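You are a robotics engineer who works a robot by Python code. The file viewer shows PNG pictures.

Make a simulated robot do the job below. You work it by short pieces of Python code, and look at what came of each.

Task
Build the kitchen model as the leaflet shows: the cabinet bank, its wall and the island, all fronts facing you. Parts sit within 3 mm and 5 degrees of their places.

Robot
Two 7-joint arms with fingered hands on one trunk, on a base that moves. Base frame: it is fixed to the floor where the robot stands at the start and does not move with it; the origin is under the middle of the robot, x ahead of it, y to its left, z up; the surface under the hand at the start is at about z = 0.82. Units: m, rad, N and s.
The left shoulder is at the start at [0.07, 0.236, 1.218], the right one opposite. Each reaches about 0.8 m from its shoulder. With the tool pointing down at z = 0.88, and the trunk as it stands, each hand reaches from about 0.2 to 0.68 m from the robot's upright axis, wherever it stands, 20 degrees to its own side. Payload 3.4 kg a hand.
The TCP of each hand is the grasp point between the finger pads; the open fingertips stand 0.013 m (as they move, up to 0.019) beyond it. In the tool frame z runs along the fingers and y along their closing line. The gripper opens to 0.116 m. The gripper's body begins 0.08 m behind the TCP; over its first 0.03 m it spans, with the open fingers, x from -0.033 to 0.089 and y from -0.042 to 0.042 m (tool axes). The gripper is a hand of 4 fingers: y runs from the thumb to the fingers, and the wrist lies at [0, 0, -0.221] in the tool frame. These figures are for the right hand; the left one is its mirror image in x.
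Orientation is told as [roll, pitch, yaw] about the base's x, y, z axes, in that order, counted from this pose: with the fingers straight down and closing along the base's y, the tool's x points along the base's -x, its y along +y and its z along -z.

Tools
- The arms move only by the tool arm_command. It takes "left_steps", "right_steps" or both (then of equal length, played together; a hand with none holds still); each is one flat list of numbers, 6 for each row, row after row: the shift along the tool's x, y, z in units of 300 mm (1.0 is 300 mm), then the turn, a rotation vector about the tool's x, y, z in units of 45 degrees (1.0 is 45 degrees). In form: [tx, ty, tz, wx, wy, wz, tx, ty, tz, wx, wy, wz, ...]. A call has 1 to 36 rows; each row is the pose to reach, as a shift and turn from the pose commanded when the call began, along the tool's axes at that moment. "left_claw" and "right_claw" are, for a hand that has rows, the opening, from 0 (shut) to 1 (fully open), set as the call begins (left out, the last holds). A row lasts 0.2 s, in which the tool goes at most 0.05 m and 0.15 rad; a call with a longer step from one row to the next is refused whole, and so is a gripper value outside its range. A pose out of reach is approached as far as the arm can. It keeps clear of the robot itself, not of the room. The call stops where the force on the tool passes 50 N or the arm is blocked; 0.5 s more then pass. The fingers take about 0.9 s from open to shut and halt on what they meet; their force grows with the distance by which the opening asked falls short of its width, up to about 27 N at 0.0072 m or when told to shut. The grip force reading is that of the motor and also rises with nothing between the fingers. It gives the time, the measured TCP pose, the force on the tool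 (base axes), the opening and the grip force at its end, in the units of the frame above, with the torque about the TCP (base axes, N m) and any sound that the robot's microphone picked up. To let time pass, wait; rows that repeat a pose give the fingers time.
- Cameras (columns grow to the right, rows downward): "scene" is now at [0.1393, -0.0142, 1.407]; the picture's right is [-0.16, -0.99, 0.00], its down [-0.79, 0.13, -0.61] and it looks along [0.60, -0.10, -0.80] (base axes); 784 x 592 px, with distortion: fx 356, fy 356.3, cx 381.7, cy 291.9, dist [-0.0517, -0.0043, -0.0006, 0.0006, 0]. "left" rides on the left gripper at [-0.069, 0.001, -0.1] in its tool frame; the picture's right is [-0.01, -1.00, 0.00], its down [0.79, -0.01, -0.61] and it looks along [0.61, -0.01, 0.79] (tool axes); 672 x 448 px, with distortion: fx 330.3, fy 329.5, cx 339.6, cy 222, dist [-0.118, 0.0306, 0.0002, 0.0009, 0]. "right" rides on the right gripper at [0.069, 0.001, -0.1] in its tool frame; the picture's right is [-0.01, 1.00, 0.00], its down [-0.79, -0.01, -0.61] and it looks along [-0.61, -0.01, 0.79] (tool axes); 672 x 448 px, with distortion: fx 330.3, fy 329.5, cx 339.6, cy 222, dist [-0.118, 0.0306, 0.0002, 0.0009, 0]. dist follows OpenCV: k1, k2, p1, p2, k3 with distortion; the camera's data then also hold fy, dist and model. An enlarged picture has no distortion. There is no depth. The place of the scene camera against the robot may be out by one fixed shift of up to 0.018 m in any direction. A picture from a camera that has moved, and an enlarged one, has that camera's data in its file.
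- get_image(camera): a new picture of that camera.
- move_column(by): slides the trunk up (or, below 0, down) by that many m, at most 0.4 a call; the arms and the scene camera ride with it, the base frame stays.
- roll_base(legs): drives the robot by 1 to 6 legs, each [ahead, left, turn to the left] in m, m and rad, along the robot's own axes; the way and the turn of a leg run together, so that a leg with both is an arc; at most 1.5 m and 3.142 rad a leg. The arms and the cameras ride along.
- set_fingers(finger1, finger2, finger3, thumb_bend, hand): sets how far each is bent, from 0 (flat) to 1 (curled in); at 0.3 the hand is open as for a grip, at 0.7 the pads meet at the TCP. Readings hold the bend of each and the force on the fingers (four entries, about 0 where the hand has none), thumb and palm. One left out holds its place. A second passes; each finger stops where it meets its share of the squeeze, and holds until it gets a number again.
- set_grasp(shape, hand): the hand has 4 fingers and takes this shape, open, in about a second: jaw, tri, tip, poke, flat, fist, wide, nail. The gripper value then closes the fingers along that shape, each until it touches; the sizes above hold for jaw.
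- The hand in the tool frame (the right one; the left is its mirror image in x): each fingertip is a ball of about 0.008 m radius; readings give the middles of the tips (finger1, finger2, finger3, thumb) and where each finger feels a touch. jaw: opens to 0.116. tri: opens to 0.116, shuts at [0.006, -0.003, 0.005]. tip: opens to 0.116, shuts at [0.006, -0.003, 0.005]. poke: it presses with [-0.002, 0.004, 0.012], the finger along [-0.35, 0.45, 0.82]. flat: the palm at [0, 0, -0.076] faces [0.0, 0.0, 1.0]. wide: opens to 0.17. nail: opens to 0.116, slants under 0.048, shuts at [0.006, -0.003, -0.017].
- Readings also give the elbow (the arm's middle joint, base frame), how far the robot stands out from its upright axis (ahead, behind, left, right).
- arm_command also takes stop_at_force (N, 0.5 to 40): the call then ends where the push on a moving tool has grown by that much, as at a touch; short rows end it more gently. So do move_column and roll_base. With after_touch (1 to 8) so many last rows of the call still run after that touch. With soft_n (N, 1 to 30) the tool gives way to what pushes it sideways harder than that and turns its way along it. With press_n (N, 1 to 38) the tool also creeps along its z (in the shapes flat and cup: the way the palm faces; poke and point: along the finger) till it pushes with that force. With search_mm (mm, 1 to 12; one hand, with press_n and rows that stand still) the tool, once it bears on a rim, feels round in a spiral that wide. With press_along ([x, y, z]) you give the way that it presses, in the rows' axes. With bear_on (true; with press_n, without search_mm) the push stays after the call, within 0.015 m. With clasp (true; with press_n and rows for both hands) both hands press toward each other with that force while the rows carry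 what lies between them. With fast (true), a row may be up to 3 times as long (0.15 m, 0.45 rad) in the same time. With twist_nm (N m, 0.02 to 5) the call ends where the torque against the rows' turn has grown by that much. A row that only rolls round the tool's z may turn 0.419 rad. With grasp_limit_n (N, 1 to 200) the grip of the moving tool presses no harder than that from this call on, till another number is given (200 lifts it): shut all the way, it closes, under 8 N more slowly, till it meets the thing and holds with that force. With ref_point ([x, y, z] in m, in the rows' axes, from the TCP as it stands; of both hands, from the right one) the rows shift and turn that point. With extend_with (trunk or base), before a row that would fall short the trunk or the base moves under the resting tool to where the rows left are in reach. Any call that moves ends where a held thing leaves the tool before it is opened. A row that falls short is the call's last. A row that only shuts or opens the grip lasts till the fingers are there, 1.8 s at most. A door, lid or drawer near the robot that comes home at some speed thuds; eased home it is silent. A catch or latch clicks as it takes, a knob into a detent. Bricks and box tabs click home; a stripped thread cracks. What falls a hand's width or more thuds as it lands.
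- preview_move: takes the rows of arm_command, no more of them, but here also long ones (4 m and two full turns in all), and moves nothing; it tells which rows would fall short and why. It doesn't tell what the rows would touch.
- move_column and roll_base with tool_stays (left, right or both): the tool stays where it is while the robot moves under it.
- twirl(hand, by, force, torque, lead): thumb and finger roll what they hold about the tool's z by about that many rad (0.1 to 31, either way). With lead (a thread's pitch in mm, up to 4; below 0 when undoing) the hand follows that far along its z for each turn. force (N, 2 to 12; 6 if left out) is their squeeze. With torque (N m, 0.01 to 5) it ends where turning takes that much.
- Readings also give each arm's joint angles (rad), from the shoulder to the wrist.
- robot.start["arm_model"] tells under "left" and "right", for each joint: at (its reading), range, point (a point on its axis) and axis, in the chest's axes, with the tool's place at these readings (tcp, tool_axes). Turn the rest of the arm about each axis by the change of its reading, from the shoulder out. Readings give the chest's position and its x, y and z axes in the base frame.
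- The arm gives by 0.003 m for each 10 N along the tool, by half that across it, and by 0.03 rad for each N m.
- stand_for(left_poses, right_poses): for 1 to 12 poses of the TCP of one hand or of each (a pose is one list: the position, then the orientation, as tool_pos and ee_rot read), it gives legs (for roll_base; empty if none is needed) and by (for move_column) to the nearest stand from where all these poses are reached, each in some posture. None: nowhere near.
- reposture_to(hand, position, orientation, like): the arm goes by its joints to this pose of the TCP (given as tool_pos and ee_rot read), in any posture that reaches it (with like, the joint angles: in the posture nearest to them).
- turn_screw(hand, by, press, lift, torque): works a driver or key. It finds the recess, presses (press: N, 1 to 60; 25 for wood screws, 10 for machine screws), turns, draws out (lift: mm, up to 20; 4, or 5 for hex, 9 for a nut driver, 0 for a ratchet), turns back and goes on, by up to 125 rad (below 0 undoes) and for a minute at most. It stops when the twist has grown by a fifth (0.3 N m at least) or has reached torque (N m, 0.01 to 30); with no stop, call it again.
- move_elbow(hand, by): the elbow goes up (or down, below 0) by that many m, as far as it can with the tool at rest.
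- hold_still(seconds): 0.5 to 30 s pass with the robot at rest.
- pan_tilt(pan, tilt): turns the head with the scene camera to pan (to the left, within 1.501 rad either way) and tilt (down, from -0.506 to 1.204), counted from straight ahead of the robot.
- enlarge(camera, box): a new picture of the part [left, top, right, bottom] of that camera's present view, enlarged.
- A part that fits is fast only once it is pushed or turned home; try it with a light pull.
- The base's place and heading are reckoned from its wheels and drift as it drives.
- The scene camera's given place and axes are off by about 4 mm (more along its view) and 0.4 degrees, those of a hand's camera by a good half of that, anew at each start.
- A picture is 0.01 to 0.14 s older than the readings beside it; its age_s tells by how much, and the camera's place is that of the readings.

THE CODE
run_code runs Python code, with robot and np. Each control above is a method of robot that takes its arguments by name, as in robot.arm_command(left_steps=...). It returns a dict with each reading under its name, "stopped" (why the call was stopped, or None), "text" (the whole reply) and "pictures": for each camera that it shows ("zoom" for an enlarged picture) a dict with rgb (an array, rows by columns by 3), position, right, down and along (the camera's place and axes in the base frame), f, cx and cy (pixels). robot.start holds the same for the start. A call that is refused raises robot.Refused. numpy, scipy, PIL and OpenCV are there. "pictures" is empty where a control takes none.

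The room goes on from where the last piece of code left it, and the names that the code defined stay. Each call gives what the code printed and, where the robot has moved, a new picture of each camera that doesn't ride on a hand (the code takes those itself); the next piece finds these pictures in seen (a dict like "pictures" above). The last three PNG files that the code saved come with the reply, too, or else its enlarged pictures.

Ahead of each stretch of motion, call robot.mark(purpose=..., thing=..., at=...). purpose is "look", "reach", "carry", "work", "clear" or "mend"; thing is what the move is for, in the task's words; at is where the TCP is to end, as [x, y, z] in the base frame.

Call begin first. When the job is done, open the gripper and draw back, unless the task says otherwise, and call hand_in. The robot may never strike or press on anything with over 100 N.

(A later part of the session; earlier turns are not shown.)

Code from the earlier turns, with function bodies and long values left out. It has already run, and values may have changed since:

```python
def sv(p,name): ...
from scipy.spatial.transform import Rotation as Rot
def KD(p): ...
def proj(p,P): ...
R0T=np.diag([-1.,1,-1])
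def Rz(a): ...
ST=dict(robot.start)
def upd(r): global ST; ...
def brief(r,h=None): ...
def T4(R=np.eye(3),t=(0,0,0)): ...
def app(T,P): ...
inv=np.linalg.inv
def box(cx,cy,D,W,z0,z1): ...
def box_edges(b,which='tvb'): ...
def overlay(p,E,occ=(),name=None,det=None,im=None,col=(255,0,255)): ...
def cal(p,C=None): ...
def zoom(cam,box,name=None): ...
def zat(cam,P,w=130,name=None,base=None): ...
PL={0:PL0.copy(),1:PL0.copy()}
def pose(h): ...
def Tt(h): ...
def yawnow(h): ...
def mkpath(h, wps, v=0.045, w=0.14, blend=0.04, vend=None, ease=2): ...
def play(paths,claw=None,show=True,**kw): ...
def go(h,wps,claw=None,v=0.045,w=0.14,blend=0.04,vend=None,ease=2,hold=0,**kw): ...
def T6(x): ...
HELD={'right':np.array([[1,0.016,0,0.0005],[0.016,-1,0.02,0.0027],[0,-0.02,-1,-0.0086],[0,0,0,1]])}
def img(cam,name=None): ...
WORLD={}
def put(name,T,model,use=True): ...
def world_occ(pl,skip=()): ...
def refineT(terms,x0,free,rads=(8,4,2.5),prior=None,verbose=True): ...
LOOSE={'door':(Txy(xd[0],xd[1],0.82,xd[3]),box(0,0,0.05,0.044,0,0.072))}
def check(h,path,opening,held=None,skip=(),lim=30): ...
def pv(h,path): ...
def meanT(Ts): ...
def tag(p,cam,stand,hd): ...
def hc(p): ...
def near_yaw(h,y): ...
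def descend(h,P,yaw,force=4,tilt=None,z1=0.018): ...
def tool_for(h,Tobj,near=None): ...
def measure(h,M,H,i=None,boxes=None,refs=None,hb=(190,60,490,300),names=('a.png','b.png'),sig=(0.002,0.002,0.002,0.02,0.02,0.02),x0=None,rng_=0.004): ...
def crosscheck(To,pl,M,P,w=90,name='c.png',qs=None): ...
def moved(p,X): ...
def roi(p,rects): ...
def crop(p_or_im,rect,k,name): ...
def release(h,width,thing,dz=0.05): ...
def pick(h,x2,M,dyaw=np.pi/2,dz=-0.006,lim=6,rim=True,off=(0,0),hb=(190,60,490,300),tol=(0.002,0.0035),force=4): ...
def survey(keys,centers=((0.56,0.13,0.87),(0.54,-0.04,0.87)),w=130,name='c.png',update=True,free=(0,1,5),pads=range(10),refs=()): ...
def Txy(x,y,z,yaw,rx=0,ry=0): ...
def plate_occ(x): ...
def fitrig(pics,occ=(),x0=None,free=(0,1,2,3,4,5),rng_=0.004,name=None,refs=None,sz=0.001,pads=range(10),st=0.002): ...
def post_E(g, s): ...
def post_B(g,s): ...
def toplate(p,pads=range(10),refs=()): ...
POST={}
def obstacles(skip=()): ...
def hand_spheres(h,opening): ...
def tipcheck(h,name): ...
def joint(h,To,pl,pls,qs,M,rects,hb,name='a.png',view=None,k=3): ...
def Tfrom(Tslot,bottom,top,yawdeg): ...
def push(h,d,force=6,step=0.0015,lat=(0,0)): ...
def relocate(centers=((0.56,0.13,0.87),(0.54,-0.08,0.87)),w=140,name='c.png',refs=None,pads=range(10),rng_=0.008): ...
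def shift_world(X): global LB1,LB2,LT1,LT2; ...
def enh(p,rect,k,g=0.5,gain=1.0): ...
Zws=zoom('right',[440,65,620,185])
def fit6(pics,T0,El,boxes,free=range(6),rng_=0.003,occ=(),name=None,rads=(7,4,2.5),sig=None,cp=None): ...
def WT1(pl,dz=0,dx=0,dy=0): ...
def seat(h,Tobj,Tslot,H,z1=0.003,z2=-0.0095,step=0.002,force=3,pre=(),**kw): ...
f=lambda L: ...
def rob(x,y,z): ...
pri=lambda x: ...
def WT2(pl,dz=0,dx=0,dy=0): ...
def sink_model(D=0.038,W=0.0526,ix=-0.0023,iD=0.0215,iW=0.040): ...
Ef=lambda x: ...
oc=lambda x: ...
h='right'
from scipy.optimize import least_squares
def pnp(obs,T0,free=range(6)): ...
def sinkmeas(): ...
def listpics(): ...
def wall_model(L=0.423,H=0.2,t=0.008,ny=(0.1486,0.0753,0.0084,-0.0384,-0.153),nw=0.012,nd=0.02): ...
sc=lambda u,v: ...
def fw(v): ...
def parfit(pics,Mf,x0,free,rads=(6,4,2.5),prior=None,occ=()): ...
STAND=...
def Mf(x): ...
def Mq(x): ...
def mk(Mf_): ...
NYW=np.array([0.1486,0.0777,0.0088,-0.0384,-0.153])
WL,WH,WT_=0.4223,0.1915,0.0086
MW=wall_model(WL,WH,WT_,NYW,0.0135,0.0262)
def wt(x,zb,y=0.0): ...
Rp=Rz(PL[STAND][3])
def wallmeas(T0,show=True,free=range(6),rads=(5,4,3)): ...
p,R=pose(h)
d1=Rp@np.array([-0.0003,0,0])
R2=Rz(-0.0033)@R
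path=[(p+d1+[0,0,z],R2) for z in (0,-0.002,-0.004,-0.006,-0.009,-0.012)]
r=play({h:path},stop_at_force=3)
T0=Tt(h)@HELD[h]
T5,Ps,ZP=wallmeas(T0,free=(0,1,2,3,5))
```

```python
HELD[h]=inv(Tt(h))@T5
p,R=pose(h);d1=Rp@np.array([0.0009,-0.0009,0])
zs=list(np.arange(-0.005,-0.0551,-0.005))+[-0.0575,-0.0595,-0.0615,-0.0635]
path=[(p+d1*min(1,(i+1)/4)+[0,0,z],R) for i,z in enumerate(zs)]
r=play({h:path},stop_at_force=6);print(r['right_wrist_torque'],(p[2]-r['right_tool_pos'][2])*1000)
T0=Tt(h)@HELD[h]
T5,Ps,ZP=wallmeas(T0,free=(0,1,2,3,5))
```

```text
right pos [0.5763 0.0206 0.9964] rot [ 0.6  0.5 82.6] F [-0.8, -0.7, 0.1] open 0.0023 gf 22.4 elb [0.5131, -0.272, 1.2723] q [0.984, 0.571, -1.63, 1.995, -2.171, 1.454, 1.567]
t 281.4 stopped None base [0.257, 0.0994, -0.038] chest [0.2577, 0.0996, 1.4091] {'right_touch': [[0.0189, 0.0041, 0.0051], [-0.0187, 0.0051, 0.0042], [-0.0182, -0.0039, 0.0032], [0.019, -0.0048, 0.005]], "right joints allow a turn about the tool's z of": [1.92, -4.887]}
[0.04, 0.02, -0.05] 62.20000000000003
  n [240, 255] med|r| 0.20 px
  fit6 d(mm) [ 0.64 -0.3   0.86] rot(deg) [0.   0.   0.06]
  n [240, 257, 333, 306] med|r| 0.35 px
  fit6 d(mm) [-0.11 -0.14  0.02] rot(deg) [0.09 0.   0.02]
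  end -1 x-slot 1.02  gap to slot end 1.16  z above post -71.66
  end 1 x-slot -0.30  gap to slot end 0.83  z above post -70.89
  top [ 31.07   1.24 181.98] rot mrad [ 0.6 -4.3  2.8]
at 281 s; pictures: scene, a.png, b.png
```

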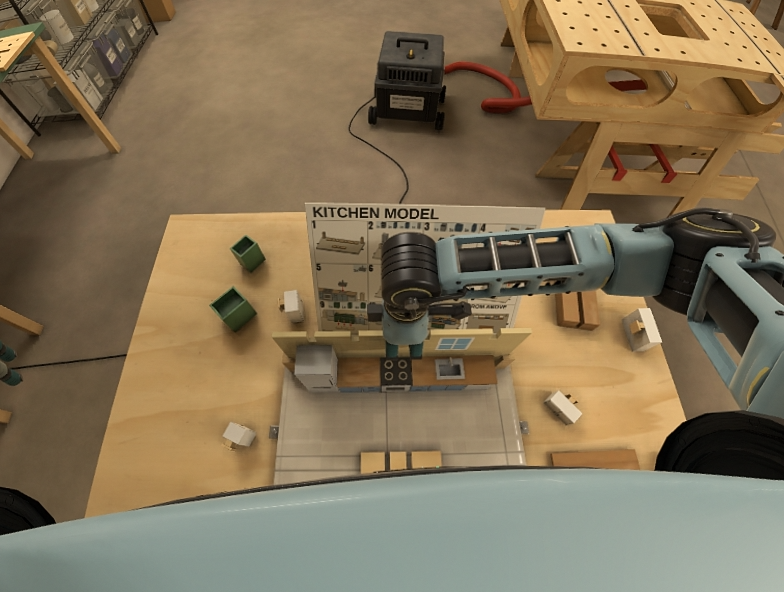

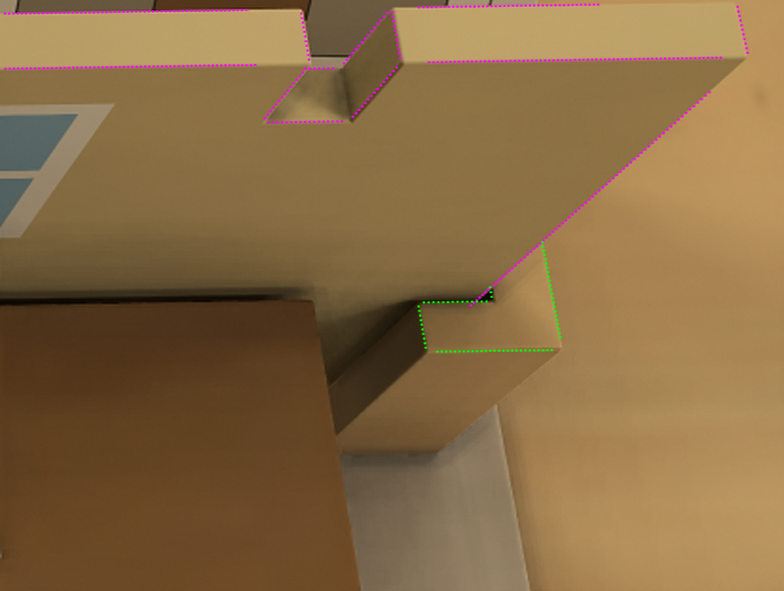

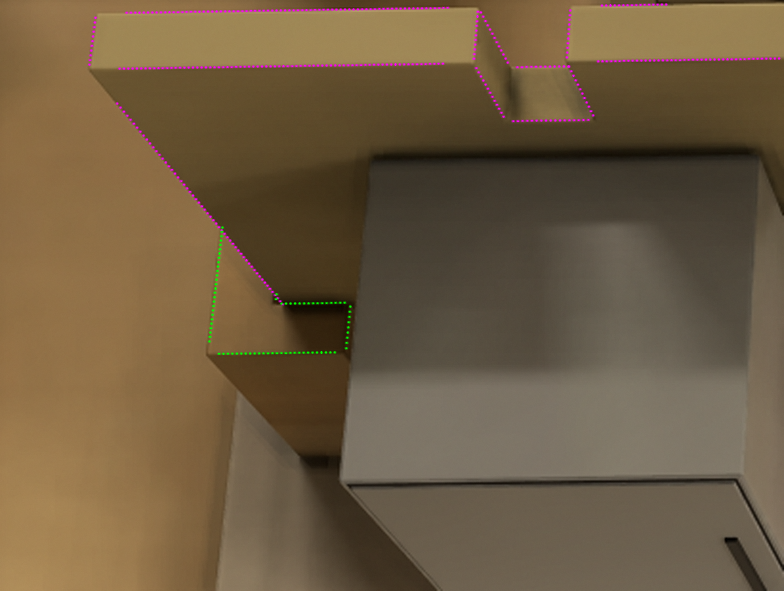

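```python
r=release(h,0.04,"wall")
T5,Ps,ZP=wallmeas(T5,free=(0,1,2,3,5))
plb=Txy(*PL[STAND]);put('wall',inv(plb)@T5,MW,use=False)
Sx=img('scene')
Z8={k:zat('scene',LOOSE[k][0][:3,3]+[0,0,0.025],64,None,Sx) for k in('w_small','w_big','w_narrow','w_single')}
sv(Z8['w_small'],'a.png');sv(Z8['w_big'],'b.png');sv(Zws,'c.png')
```

```text
n [241, 254] med|r| 0.16 px
  fit6 d(mm) [0.58 0.16 0.41] rot(deg) [ 0.    0.   -0.02]
  n [240, 255, 297, 245] med|r| 0.30 px
  fit6 d(mm) [-0.05 -0.07  0.02] rot(deg) [ 0.03  0.   -0.01]
  end -1 x-slot 1.46  gap to slot end 1.34  z above post -71.33
  end 1 x-slot 0.31  gap to slot end 0.65  z above post -70.36
  top [ 31.59   1.33 182.41] rot mrad [ 1.  -4.3  2.4]
at 283 s; pictures: scene, a.png, b.png, c.png
```

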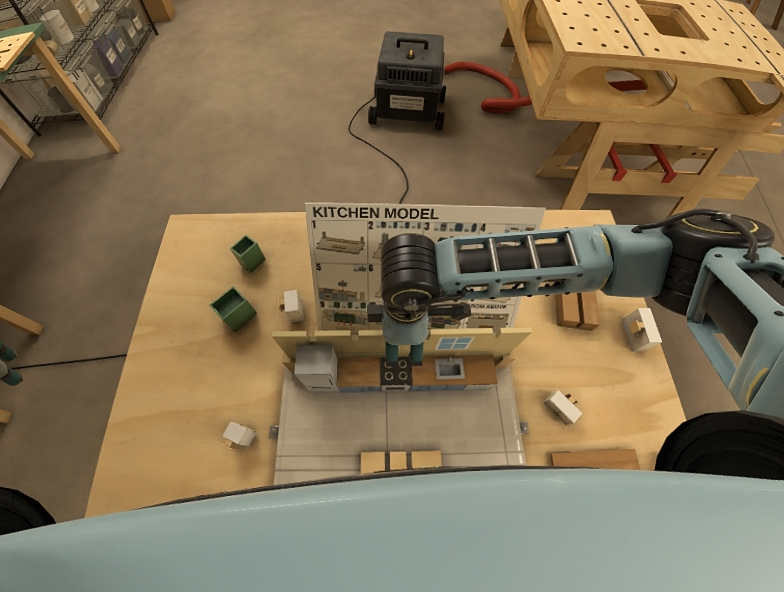

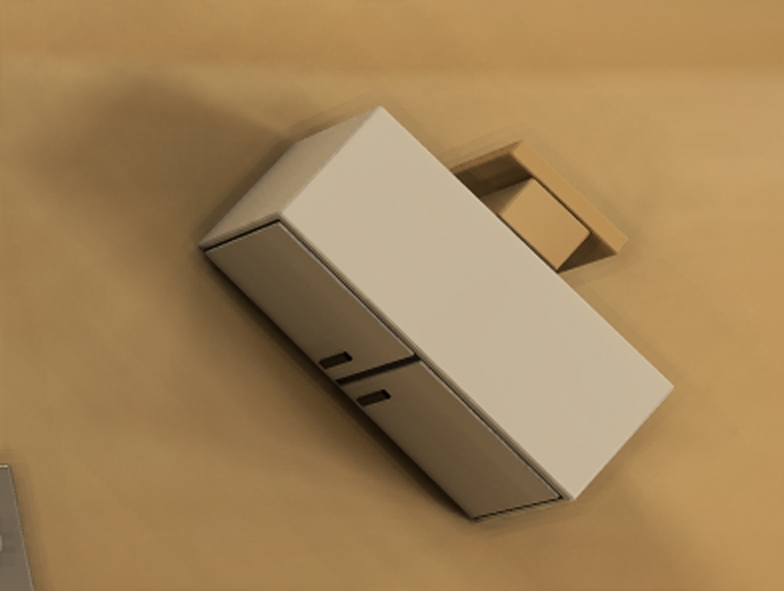

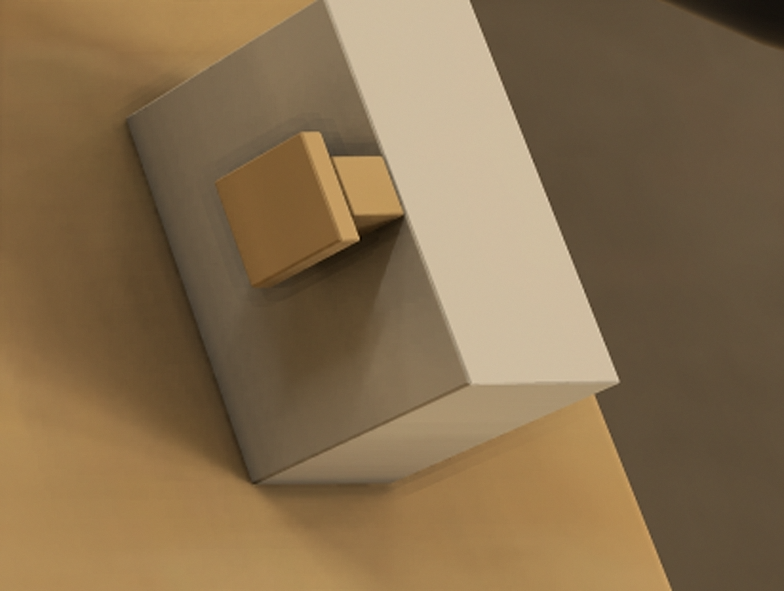

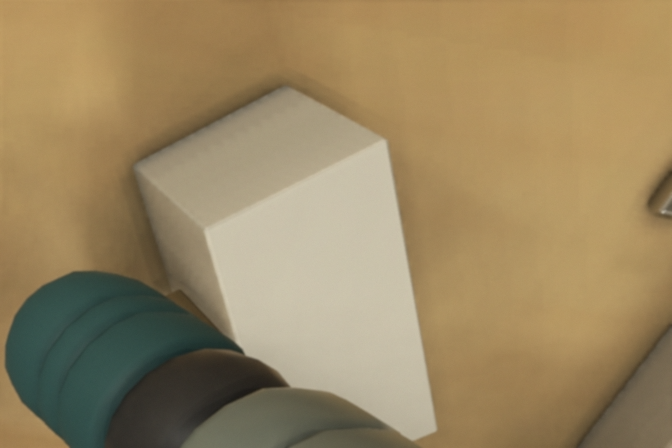

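```python
HK=dict(nw=0.012,nl=0.010,nt=0.004,nb=0.026,pw=0.022,pt=0.0035,ptz=0.002,pb=0.030)
def cab_boxes(D,W,H,k=None):
    k=k or HK
    return [box(0,0,D,W,-H,0),box(D/2+k['nl']/2,0,k['nl'],k['nw'],-k['nb'],-k['nt']),box(D/2+k['nl']+k['pt']/2,0,k['pt'],k['pw'],-k['pb'],-k['ptz'])]
def cab_model(D,W,H,k=None):
    B=cab_boxes(D,W,H,k);return np.concatenate([np.array(box_edges(b)) for b in B]),B
Z8['w_big']=zat('scene',LOOSE['w_big'][0][:3,3]+[0.012,0,0.03],80,'b.png',Sx)
pS,pB=cal(Z8['w_small']),cal(Z8['w_big'])
sv(Z8['w_narrow'],'a.png');sv(Z8['w_single'],'c.png')
```

```text
at 283 s; pictures: b.png, a.png, c.png
```

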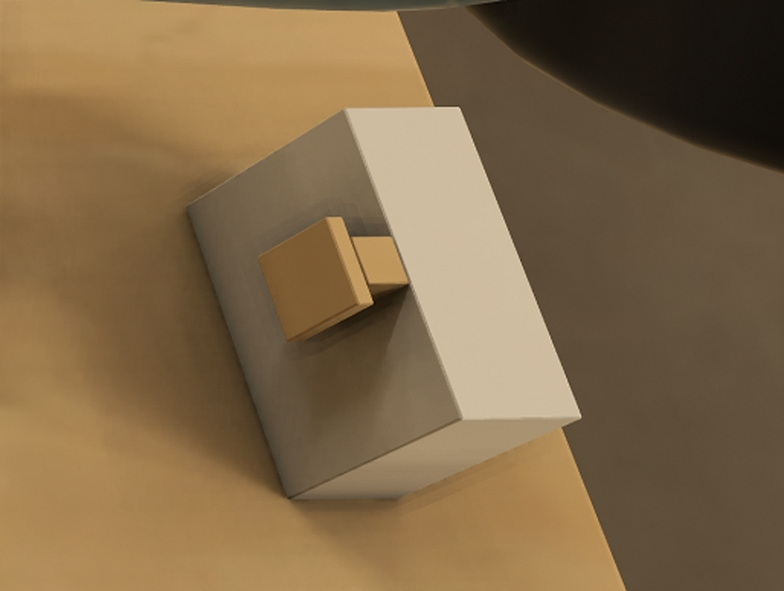

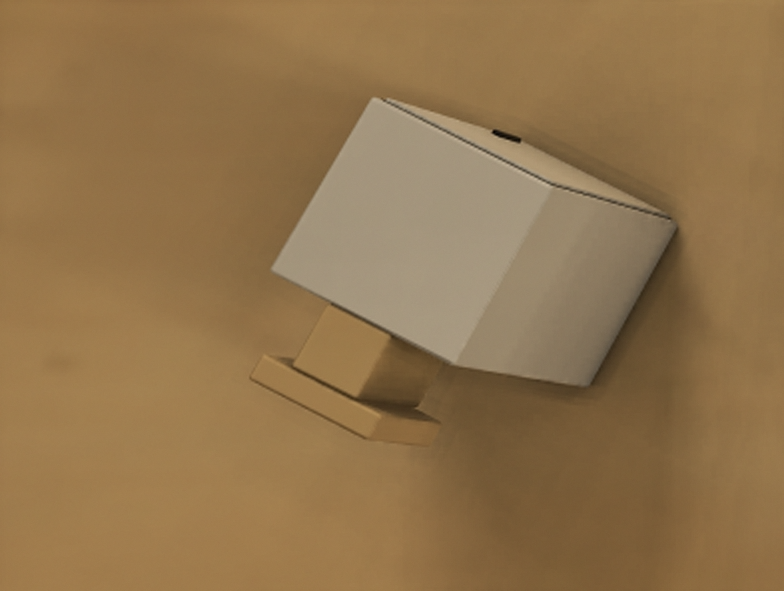

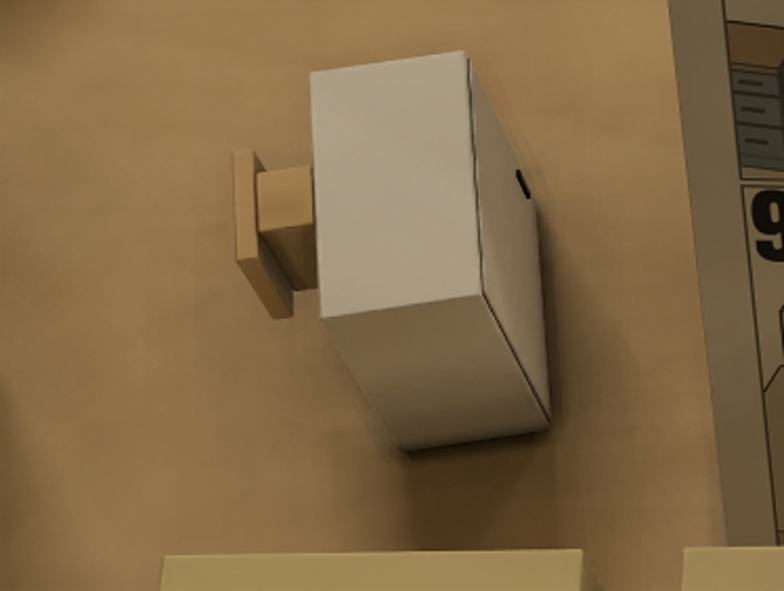

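```python
PC={k:cal(Z8[k]) for k in Z8}
# (box index, sx, sy, top?, uv)
OBS={'w_small':[(0,1,1,1,(380,107)),(0,-1,1,1,(282,214)),(0,-1,-1,1,(573,499)),(0,1,-1,1,(674,386)),(0,-1,1,0,(200,246)),(0,-1,-1,0,(474,521)),(2,-1,1,1,(513,150)),(2,1,1,1,(521,141)),(2,1,-1,1,(628,241)),(2,-1,-1,1,(619,251)),(1,1,1,1,(532,179)),(1,1,-1,1,(591,234))],
'w_big':[(0,1,1,1,(462,419)),(0,-1,1,1,(582,418)),(0,-1,-1,1,(459,107)),(0,1,-1,1,(345,109)),(0,1,1,0,(289,498)),(0,1,-1,0,(187,208)),(0,-1,1,0,(398,499)),(2,1,-1,1,(327,217)),(2,-1,-1,1,(342,217)),(2,-1,1,1,(373,304)),(2,1,1,1,(358,305)),(2,1,-1,0,(259,257)),(2,1,1,0,(288,339)),(1,-1,-1,1,(391,237)),(1,-1,1,1,(409,285))],
'w_narrow':[(0,1,1,1,(454,363)),(0,-1,1,1,(551,185)),(0,-1,-1,1,(375,97)),(0,1,-1,1,(272,269)),(0,1,1,0,(588,386)),(0,-1,1,0,(678,224)),(2,1,-1,1,(250,378)),(2,-1,-1,1,(264,355)),(2,-1,1,1,(381,413)),(2,1,1,1,(367,438)),(2,1,1,0,(431,446)),(2,-1,1,0,(441,424)),(1,1,-1,1,(295,365)),(1,1,1,1,(358,397)),(1,-1,1,1,(391,336)),(1,1,1,0,(418,406))],
'w_single':[(0,1,1,1,(321,318)),(0,-1,1,1,(481,294)),(0,-1,-1,1,(464,51)),(0,1,-1,1,(310,73)),(0,1,1,0,(404,451)),(0,-1,1,0,(550,429)),(2,1,-1,1,(233,152)),(2,-1,-1,1,(252,150)),(2,-1,1,1,(258,258)),(2,1,1,1,(238,261)),(2,1,1,0,(276,319)),(2,-1,1,0,(293,316)),(1,1,-1,1,(257,173)),(1,1,1,1,(260,233)),(1,-1,-1,1,(310,166)),(1,-1,1,1,(313,223)),(1,1,1,0,(294,291))]}
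ks=list(OBS);hk=list(HK)
def unpack(v):
    k=dict(zip(hk,v[:8]));return k,{n:v[8+6*i:14+6*i] for i,n in enumerate(ks)}
def fc(v):
    k,Pp=unpack(v);o=[]
    for n in ks:
        x,y,yaw,D,W,H=Pp[n];T=Txy(x,y,0.82+H,yaw);B=cab_boxes(D,W,H,k)
        for b,sx,sy,t,uv in OBS[n]:
            X=np.array([B[b][int(sx>0)][0],B[b][int(sy>0)][1],B[b][t][2]]);o.append(proj(PC[n],app(T,X))[0]-uv)
    return np.concatenate(o)
v0=np.r_[[HK[k] for k in hk],0.443,-0.282,-1.02,0.028,0.06,0.034, 0.57,-0.53,1.45,0.028,0.08,0.05, 0.475,0.36,2.5,0.028,0.036,0.05, 0.73,0.24,1.55,0.028,0.05,0.05]
s=least_squares(fc,v0,x_scale=0.001,loss='soft_l1',f_scale=2);k,Pp=unpack(s.x);print({a:round(b*1000,2) for a,b in k.items()},np.abs(s.fun).max())
for n in ks:print(n,Pp[n][:2].round(4),np.degrees(Pp[n][2]).round(1),(Pp[n][3:]*1000).round(1))
HK=k;CAB={n:Pp[n].copy() for n in ks}
for n,nm in zip(['w_small','w_big','w_single'],['a.png','b.png','c.png']):
    x,y,yaw,D,W,H=CAB[n];T=Txy(x,y,0.82+H,yaw);M=cab_model(D,W,H);overlay(PC[n],app(T,M[0]),[(T,b) for b in M[1]],nm)
```

```text
{'nw': np.float64(11.68), 'nl': np.float64(10.3), 'nt': np.float64(0.47), 'nb': np.float64(25.65), 'pw': np.float64(21.54), 'pt': np.float64(3.63), 'ptz': np.float64(-0.04), 'pb': np.float64(25.31)} 4.314610562565349
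w_small [ 0.4387 -0.2917] -58.3 [27.6 59.4 33.9]
w_big [ 0.5677 -0.5213] 82.3 [27.7 78.  61.6]
w_narrow [0.4783 0.3434] 148.5 [27.7 33.2 62.3]
w_single [0.7326 0.2309] 91.6 [27.6 48.3 62.4]
at 283 s; pictures: a.png, b.png, c.png
```

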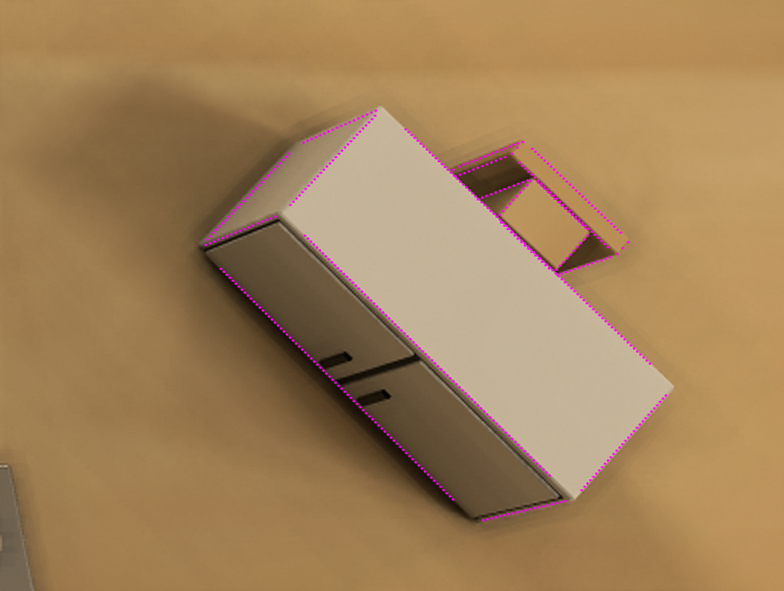

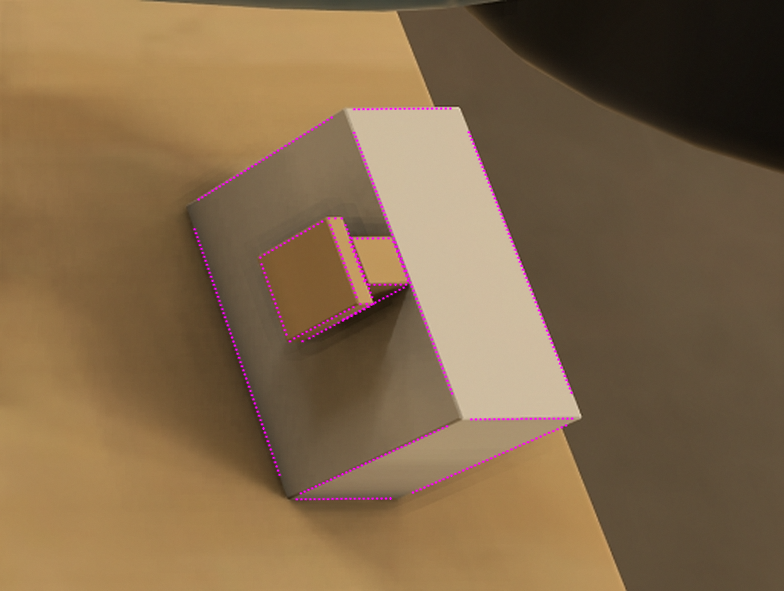

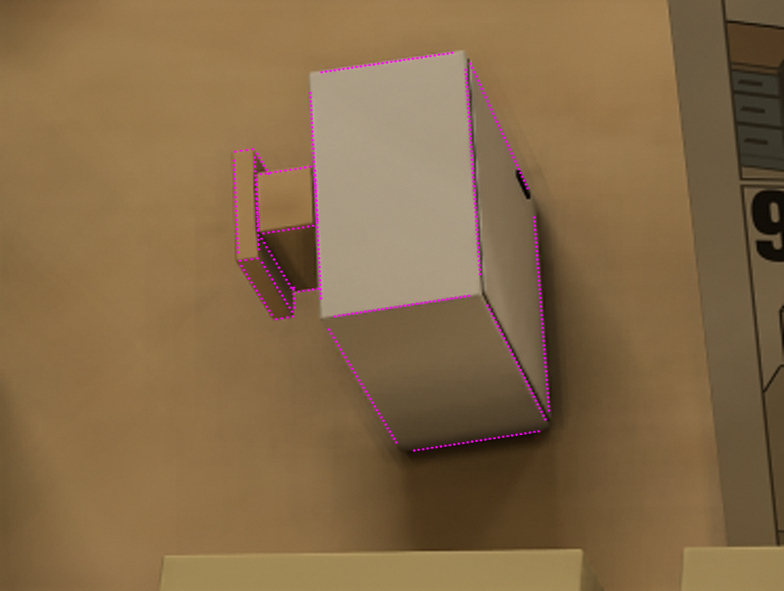

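```python
HK=dict(nw=0.0117,nl=0.0103,nt=0.0002,nb=0.0258,pw=0.0216,pt=0.0036,ptz=0.0,pb=0.0258)
CM={n:cab_model(*CAB[n][3:]) for n in CAB}
CT={n:Txy(CAB[n][0],CAB[n][1],0.82+CAB[n][5],CAB[n][2]) for n in CAB}
for n in CAB: LOOSE[n]=(Txy(CAB[n][0],CAB[n][1],0.82,CAB[n][2]),(np.array([-0.014,-CAB[n][4]/2,0]),np.array([0.028,CAB[n][4]/2,CAB[n][5]])))
def cab_wp(h,T,dyaw=np.pi/2,px=None,dz=0.0,gx=0.00695,gz=-0.011,near=None):
    px=(-0.019 if h=='right' else 0.019) if px is None else px
    yaw=np.arctan2(T[1,0],T[0,0])+dyaw;y0=yawnow(h) if near is None else near;yaw+=2*np.pi*np.round((y0-yaw)/(2*np.pi))
    R=Rz(yaw)@R0T;return (app(T,np.array([gx,0,gz]))-R@np.array([px,0,0.005])+[0,0,dz],yaw)
n='w_small';wp=cab_wp(h,CT[n],dz=0.035);print(wp)
p0,_=pose(h);y0=yawnow(h)
wps=[(p0+[0,0,0.075],y0),(np.array([0.46,-0.2,1.06]),np.radians(50)),(wp[0]+[0,0,0.06],wp[1]),wp]
path=mkpath(h,wps,blend=[0.025,0.1,0.04],vend=0.015)
check(h,path,0.06,lim=40);pv(h,path)
```

```text
(array([ 0.4262, -0.3076,  0.8829]), np.float64(0.5538319692546998))
  clearances {'hand-wall': (24.8, 0), 'hand-wall3': (24.7, 1), 'hand-wall4': (24.3, 1), 'hand-wall5': (22.5, 5), 'hand-wall6': (23.6, 5), 'hand-w_small': (21.4, 15)}
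  16 rows: right hand would fall short: row 6, 7, 8, 9, 10 (row 6: joint 4 at its end (1 is at the shoulder); short by 0.042 m and 0.087 rad; another posture of the arm reaches the last pose; with extend_with the robot looks for a place from which the rows are in reach)
at 283 s; pictures: scene
```

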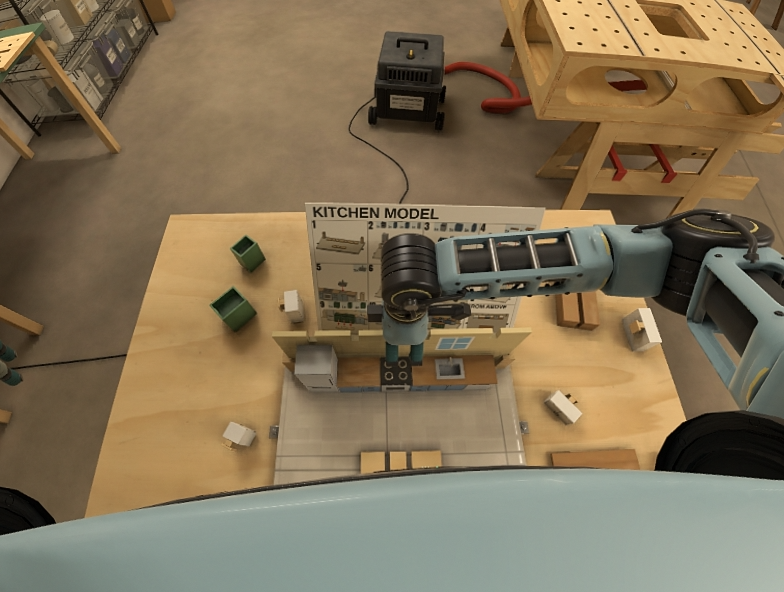

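```python
wps=[(p0+[0,0,0.066],y0),(np.array([0.56,-0.16,1.062]),np.radians(62)),(np.array([0.51,-0.28,1.05]),np.radians(45)),(wp[0]+[0.005,0,0.06],wp[1]),wp]
path=mkpath(h,wps,blend=[0.02,0.08,0.06,0.04],vend=0.015)
cl=check(h,path,0.06,lim=40)
if pv(h,path) and min(v[0] for v in cl.values())>12:
    robot.mark(purpose="reach",thing="small wall cabinet",at=[float(v) for v in wp[0]-[0,0,0.035]])
    r=play({h:path},{h:0.06})
    G=img(h);g=hc(zat(h,CT[n][:3,3]-[0,0,0.01],230,None,G))
    CT[n]=fit6([g],CT[n],*CM[n],free=(0,1,2,5),rng_=0.005,name='a.png');print(CT[n][:3,3])
    Sx=img('scene');ZW=[zat('scene',app(plb,np.array([0.02,y,0.15])),150,None,Sx) for y in(0.12,-0.1)]
```

```text
clearances {'hand-wall': (24.8, 0), 'hand-wall3': (25.0, 0), 'hand-wall4': (24.8, 0), 'hand-wall5': (27.6, 5), 'hand-wall6': (27.6, 6), 'hand-w_small': (21.4, 16)}
  17 rows: every row is in reach
right pos [ 0.4252 -0.3071  0.8807] rot [ 0.2 -0.1 31.3] F [-0.3, 0.3, -0.8] open 0.0593 gf 0.1 elb [0.3237, -0.4118, 1.372] q [0.63, 1.517, -1.85, 1.972, -2.433, 0.559, 1.944]
t 287.0 stopped None base [0.257, 0.0994, -0.038] chest [0.2563, 0.0997, 1.4093] {"right joints allow a turn about the tool's z of": [1.047, -5.061]}
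  n [345] med|r| 0.42 px
  fit6 d(mm) [-0.45  0.26  1.36] rot(deg) [0.   0.   0.11]
[ 0.4387 -0.2912  0.8552]
at 287 s; pictures: scene, a.png
```

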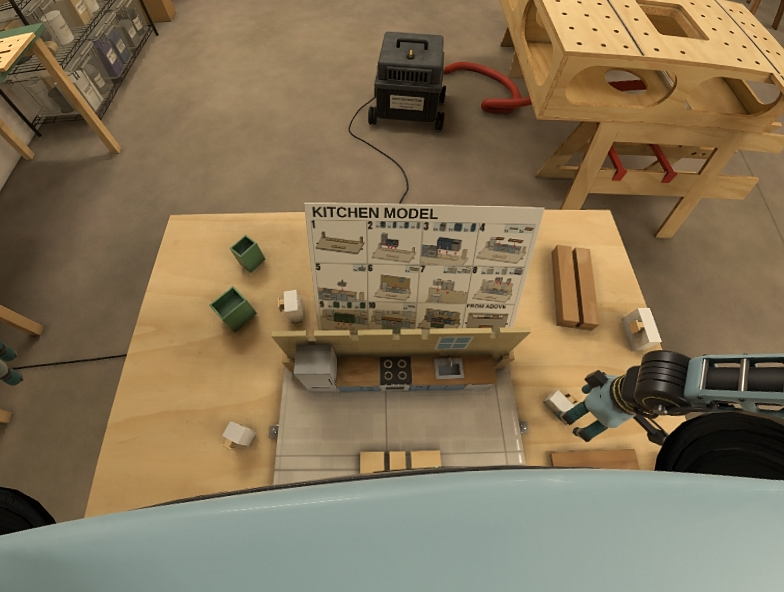

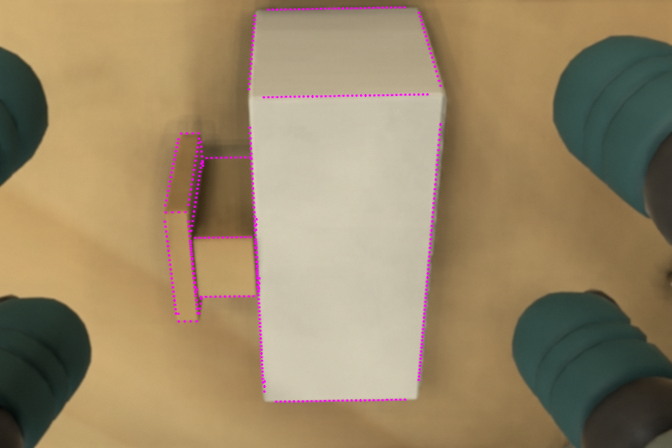

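```python
Tw_=fit6([cal(p) for p in ZW],plb@WORLD['wall']['T'],*MW,rng_=0,rads=(5,4,3),occ=world_occ(PL[STAND],('wall',)))
plx=fitrig([cal(p) for p in ZW],free=(0,1,3),refs=['fridge','wt1','wt2','stove','postL','postR']);print(inv(Txy(*plx))@Tw_)
WORLD['wall']['T']=inv(Txy(*plx))@Tw_
def cab_pick(h,n,dyaw=np.pi/2,px=None,lim=20,hb=(190,100,490,340),gx=0.00695,gz=-0.011):
    px=(-0.019 if h=='right' else 0.019) if px is None else px
    P,yaw=cab_wp(h,CT[n],dyaw,px,gx=gx,gz=gz)
    r=go(h,[(P+[0,0,0.018],yaw),(P,yaw)],v=0.015,blend=0.006,ease=0,stop_at_force=4,grasp_limit_n=lim)
    g=hc(zoom(h,hb));T=fit6([g],CT[n],*CM[n],free=(0,1,2,5),name='a.png');e=app(inv(Tt(h))@T,np.array([gx,0,gz]));print('  grasp point in tool',e)
    if abs(e[0]-px)<0.002 and abs(e[1])<0.003 and not r['stopped']:
        far=(px<0)==(h=='right')
        r=upd(robot.set_fingers(hand=h,**(dict(finger2=0.7,finger3=0.7) if far else dict(finger1=0.7,thumb_bend=0.7))));brief(r,h);print(r[h+'_finger forces'],r[h+'_fingertips'])
        g=hc(zoom(h,hb));T=fit6([g],T,*CM[n],name='b.png',sig=(0.003,0.003,0.002,0.02,0.02,0.03));HELD[h]=inv(Tt(h))@T;print(HELD[h]);LOOSE.pop(n,None);return True
    print('NOT GRIPPED');return False
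cab_pick(h,n)
```

```text
n [307, 333] med|r| 0.18 px
  fit6 d(mm) [ 0.14 -0.06 -0.09] rot(deg) [0.04 0.15 0.01]
  n [0, 0, 304, 242] med [None, None, 0.71, 0.69]
  rig d(mm,mrad) [-0.61  0.96  0.   -1.89  0.    0.  ]
[[ 1.     -0.0044 -0.0018  0.0325]
 [ 0.0044  1.     -0.0017  0.0005]
 [ 0.0018  0.0017  1.      0.1823]
 [ 0.      0.      0.      1.    ]]
right pos [ 0.4275 -0.3071  0.8489] rot [ 0.3 -0.1 31.9] F [-0.3, 0.1, -0.2] open 0.0593 gf 0.0 elb [0.3418, -0.4074, 1.3453] q [0.679, 1.4, -1.951, 1.843, -2.471, 0.503, 2.007]
t 288.9 stopped None base [0.257, 0.0994, -0.038] chest [0.2555, 0.0982, 1.4102] {"right joints allow a turn about the tool's z of": [1.047, -5.236]}
  n [263] med|r| 0.50 px
  fit6 d(mm) [ 0.24 -0.04 -0.23] rot(deg) [0.   0.   0.03]
  grasp point in tool [-0.0179  0.0004  0.0049]
right pos [ 0.4264 -0.3073  0.8498] rot [ 0.2 -0.1 31.9] F [-0.5, -0.3, 1.4] open 0.0601 gf 4.2 elb [0.3436, -0.4063, 1.3497] q [0.679, 1.401, -1.95, 1.847, -2.473, 0.504, 2.007]
t 290.0 stopped None base [0.257, 0.0994, -0.038] chest [0.2552, 0.0984, 1.4102] {'left_mean force': [-0.02, 0.05, -0.26], 'right_mean force': [0.02, 0.14, 0.46], 'right_touch': [None, [-0.0187, 0.0207, 0.0078], [-0.0194, -0.021, 0.0083], None]}
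[0.0, 4.3, 4.4, 0.1, 0.0, 0.1] [[0.0184, 0.0381, 0.0051], [-0.0197, 0.0271, 0.0076], [-0.0187, -0.0273, 0.0087], [0.0192, -0.0382, 0.0053]]
  n [255] med|r| 0.38 px
  fit6 d(mm) [ 0.73 -1.23  0.43] rot(deg) [ 0.4   0.14 -0.13]
[[ 0.0021 -1.      0.0059 -0.0177]
 [-1.     -0.0021  0.0006  0.0063]
 [-0.0006 -0.0059 -1.     -0.0056]
 [ 0.      0.      0.      1.    ]]
at 290 s; pictures: scene, a.png, b.png
```

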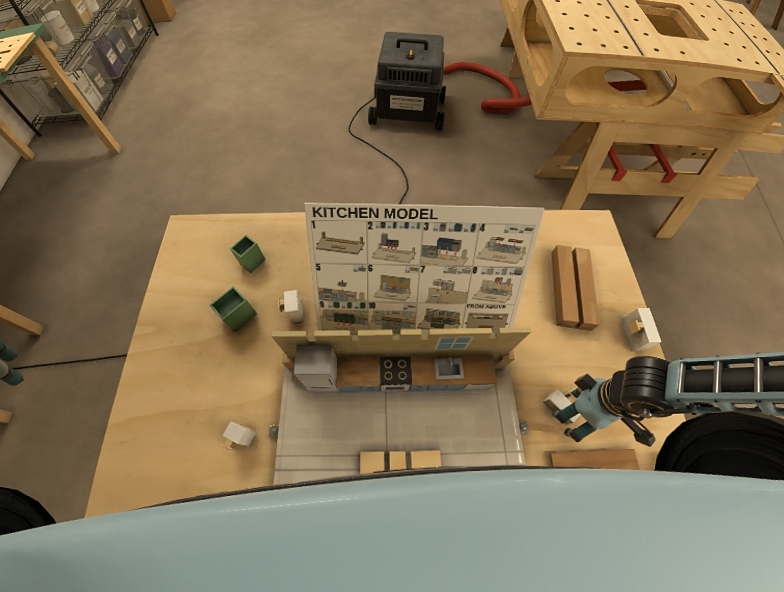

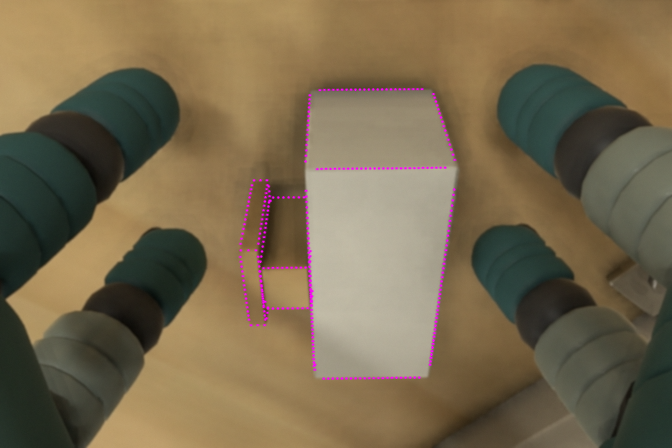

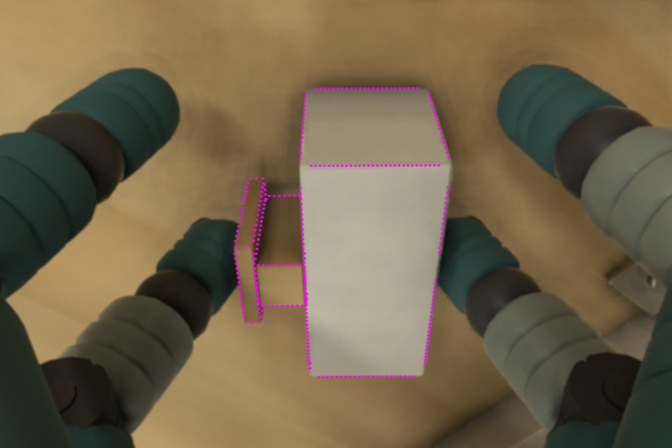

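```python
def cab_slot(Tw,i,D=0.0277): return Tw@T4(t=(-(0.00515+D/2),NYW[i],-0.0004))
def upright(h):
    H_=HELD[h];R=H_[:3,:3];a=np.arctan2(R[1,0],R[0,0]);return T4(np.array([[np.cos(a),np.sin(a),0],[np.sin(a),-np.cos(a),0],[0,0,-1.]]),H_[:3,3])
HELD[h]=upright(h)
i=0;Twb=plb@WORLD['wall']['T']
wp=tool_for(h,cab_slot(Twb,i)@T4(t=(-0.003,0,0.0258+0.008)),1.45);print(wp)
p0,_=pose(h);y0=yawnow(h)
wps=[(p0+[0.005,0,0.07],y0),(np.array([0.50,-0.30,1.06]),np.radians(45)),(np.array([0.555,-0.16,1.085]),np.radians(62)),(wp[0]+[-0.003,-0.01,0.025],wp[1],wp[2]),wp]
path=mkpath(h,wps,v=0.04,blend=[0.04,0.06,0.08,0.025],vend=0.01,ease=3)
cl=check(h,path,0.06,(HELD[h],CM[n][1]),lim=30)
def cab_meas(h,n,i,hb=(190,100,490,340),extra=((220,0,460,160),(220,270,460,430)),T0=None,scene=True):
    g=hc(zoom(h,hb));P=[g]+[hc(zoom(h,b)) for b in extra];pl=PL[STAND];plb=Txy(*pl);Twb=plb@WORLD['wall']['T']
    wo=[(Twb,b) for b in MW[1]]
    T=fit6([g],Tt(h)@HELD[h] if T0 is None else T0,*CM[n],rng_=0.0016,occ=wo,sig=(0.003,0.003,0.003,0.05,0.05,0.03));HELD[h]=inv(Tt(h))@T
    oc=[(T,b) for b in CM[n][1]]+world_occ(pl,('wall',))
    Et=MW[0][MW[0][:,:,2].min(1)>-0.03]
    Tw=fit6(P,Twb,Et,MW[1],free=(0,1,2,5),rng_=0.004,occ=oc,sig=(0.004,0.004,0.002,1,1,0.01))
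    im=overlay(g,app(T,CM[n][0]),[(T,b) for b in CM[n][1]]+[(Tw,b) for b in MW[1]]);overlay(g,app(Tw,Et),oc+[(Tw,b) for b in MW[1]],'a.png',im=im,col=(0,255,0))
    Rr=inv(cab_slot(Tw,i))@T;hb_=np.array([CM[n][1][1][0][0]+0.00515,0,-0.0258])
    print('  hook bottom vs seated (mm)',((app(Rr,hb_)-hb_)*1000).round(2),'origin',(Rr[:3,3]*1000).round(2),'rot deg',np.degrees(Rot.from_matrix(Rr[:3,:3]).as_rotvec()).round(2))
    if scene:
        q=cal(zat('scene',T[:3,3],70));Tws=fit6([q],Twb,Et,MW[1],free=(0,1),rng_=0.002,occ=oc);Ts=Tws@inv(Tw)@T
        im=overlay(q,app(Ts,CM[n][0]),[(Ts,b) for b in CM[n][1]]+[(Tws,b) for b in MW[1]]);overlay(q,app(Tws,Et),[(Ts,b) for b in CM[n][1]]+[(Tws,b) for b in MW[1]],'b.png',im=im,col=(0,255,0))
    return T,Tw
if pv(h,path) and min(v[0] for k,v in cl.items() if 'table' not in k and not k.startswith('held-wall'))>8:
    robot.mark(purpose="carry",thing="small wall cabinet",at=[float(v) for v in wp[0]-[0,0,0.034]])
    r=play({h:path});print(r[h+'_finger forces']);T,Tw=cab_meas(h,n,i)
```

```text
(array([0.5774, 0.1541, 1.0566]), np.float64(1.4501139750919019), array([ 0.0015, -0.002 , -0.    ]))
  clearances {'hand-table': (22.8, 0), 'held-table': (7.6, 0), 'held-wall6': (17.5, 7), 'held-wall5': (23.6, 9), 'held-wall4': (26.0, 15), 'held-wall3': (25.3, 18), 'held-wall2': (3.9, 22), 'held-wall1': (3.9, 22), 'hand-wall2': (21.1, 22), 'hand-wall1': (21.5, 22), 'held-wall': (26.0, 22)}
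  23 rows: every row is in reach
right pos [0.5769 0.1547 1.0562] rot [-0.1  0.2 83.2] F [-0.4, -0.1, -0.5] open 0.0601 gf 3.6 elb [0.5601, -0.1509, 1.2827] q [1.093, 0.11, -1.574, 1.766, -2.051, 1.611, 1.726]
t 295.9 stopped None base [0.257, 0.0994, -0.038] chest [0.2576, 0.1016, 1.4064] {'right_touch': [None, [-0.0187, 0.0197, 0.0075], [-0.0191, -0.0226, 0.0079], None], "right joints allow a turn about the tool's z of": [1.745, -4.712]}
[0.0, 3.7, 3.8, 0.0, 0.0, 0.0]
  n [236] med|r| 0.45 px
  fit6 d(mm) [ 0.35  0.36 -0.64] rot(deg) [-0.52 -0.14 -0.26]
  n [100, 155, 24] med|r| 0.41 px
  fit6 d(mm) [ 0.18 -1.75 -0.72] rot(deg) [ 0.    0.   -0.22]
  hook bottom vs seated (mm) [-4.    2.26 33.46] origin [-4.07  2.59 33.41] rot deg [-0.79 -0.15  0.07]
  n [75] med|r| 0.28 px
  fit6 d(mm) [-0.62  0.49  0.  ] rot(deg) [0. 0. 0.]
at 296 s; pictures: scene, a.png, b.png
```

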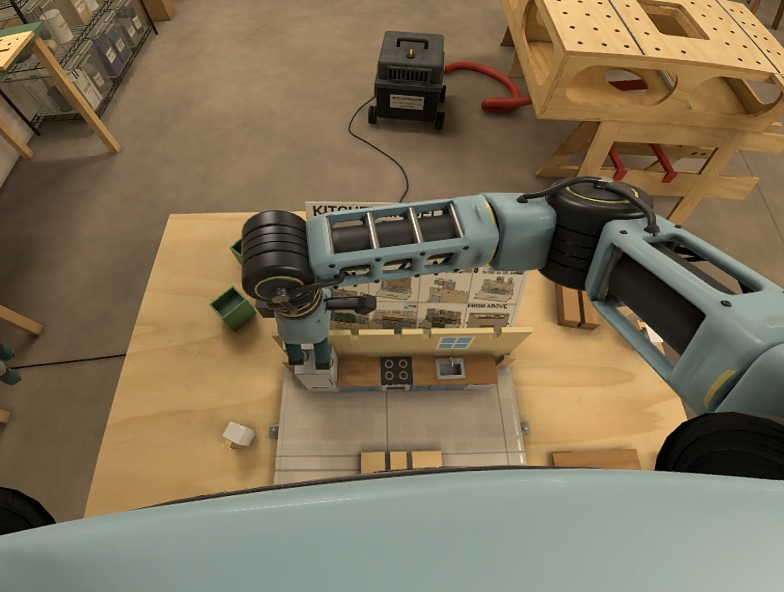

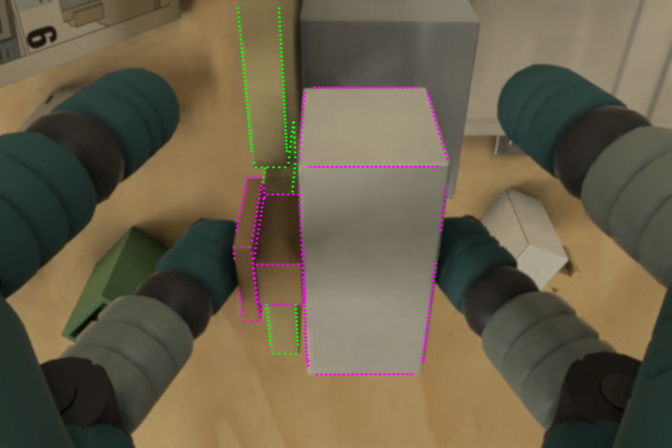

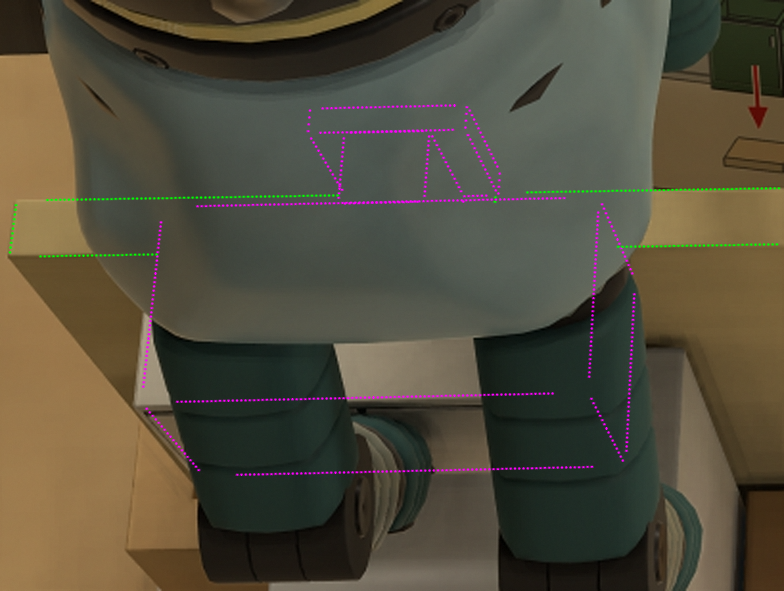

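```python
def hand_occ(h):
    T=Tt(h);m=1 if h=='right' else -1;B=[box(0,0,0.078,0.092,-0.26,-0.066),box(m*0.07,0,0.07,0.05,-0.14,-0.075)]
    for x,y,z in ST[h+'_fingertips']:
        s=np.sign(y);B.append(box(x,s*0.052,0.025,0.05,-0.085,-0.025));B.append(box(x,(y+s*0.058)/2,0.021,abs(s*0.058-y)+0.016,-0.03,z+0.009))
    return [(T,b) for b in B]
def cab_joint(h,n,i,T,Tw,hb=(190,100,490,340),extra=((220,0,460,160),(220,270,460,430)),fs=True,w=80):
    g=hc(zoom(h,hb));P=[g]+[hc(zoom(h,b)) for b in extra];pl=PL[STAND];plb=Txy(*pl);Twb=plb@WORLD['wall']['T']
    Et=MW[0][MW[0][:,:,2].min(1)>-0.03];wo=world_occ(pl,('wall',));ho=hand_occ(h)
    q=cal(zat('scene',T[:3,3],w));Tws=fit6([q],Twb,Et,MW[1],free=(0,1),rng_=0.002,occ=wo+ho+[(T,b) for b in CM[n][1]]);q=moved(q,Tw@inv(Tws))
    E0,B0=CM[n]
    Tp=lambda x:T@T6(x[:6]);Tq=lambda x:Tw@T6(np.r_[x[7:10],0,0,x[10]]);Sh=lambda x:T4(t=(x[11],x[12],0))
    Bs=lambda x:[(lo*(1+x[6]),hi*(1+x[6])) for lo,hi in B0]
    Ef=lambda x:np.r_[app(Tp(x),E0*(1+x[6])),app(Tq(x),Et)]
    oc=lambda x:[(Tp(x),b) for b in Bs(x)]+[(Tq(x),b) for b in MW[1]]+wo
    terms=[(p,Ef,oc) for p in P]+[(q,lambda x:app(Sh(x),Ef(x)),lambda x:[(Sh(x)@a,b) for a,b in oc(x)]+ho)]
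    x=refineT(terms,np.zeros(13),[k for k in range(13) if fs or k!=6],rads=(10,6,3),prior=lambda x:np.r_[x[3:6]/0.02,x[6]/0.01,x[9]/0.001,x[10]/0.005])
    print('  joint',(x*1000).round(1))
    overlay(g,Ef(x),oc(x),'a.png');overlay(q,terms[-1][1](x),terms[-1][2](x),'b.png')
    T2,Tw2=Tp(x),Tq(x)
    if fs: CM[n]=(E0*(1+x[6]),Bs(x))
    HELD[h]=inv(Tt(h))@T2;D=CM[n][1][0][1][0]*2
    Rr=inv(cab_slot(Tw2,i,D))@T2;hb_=np.array([D/2+0.00515,0,-0.0258])
    print('  hook bottom vs seated (mm)',((app(Rr,hb_)-hb_)*1000).round(2),'origin',(Rr[:3,3]*1000).round(2),'rot deg',np.degrees(Rot.from_matrix(Rr[:3,:3]).as_rotvec()).round(2))
    return T2,Tw2
T,Tw=cab_joint(h,n,i,T,Tw)
```

```text
n [13] med|r| 0.43 px
  fit6 d(mm) [-0.42 49.02  0.  ] rot(deg) [0. 0. 0.]
  n [345, 200, 87, 36] med [0.5, 0.42, 0.19, 0.73]
  joint [-0.   0.  -0.   0.1 -5.7  0.3  0.   0.   0.  -0.   0.1 -0.2 -0.5]
  hook bottom vs seated (mm) [-3.96  2.28 33.58] origin [-4.18  2.61 33.42] rot deg [-0.79 -0.48  0.09]
at 296 s; pictures: a.png, b.png
```

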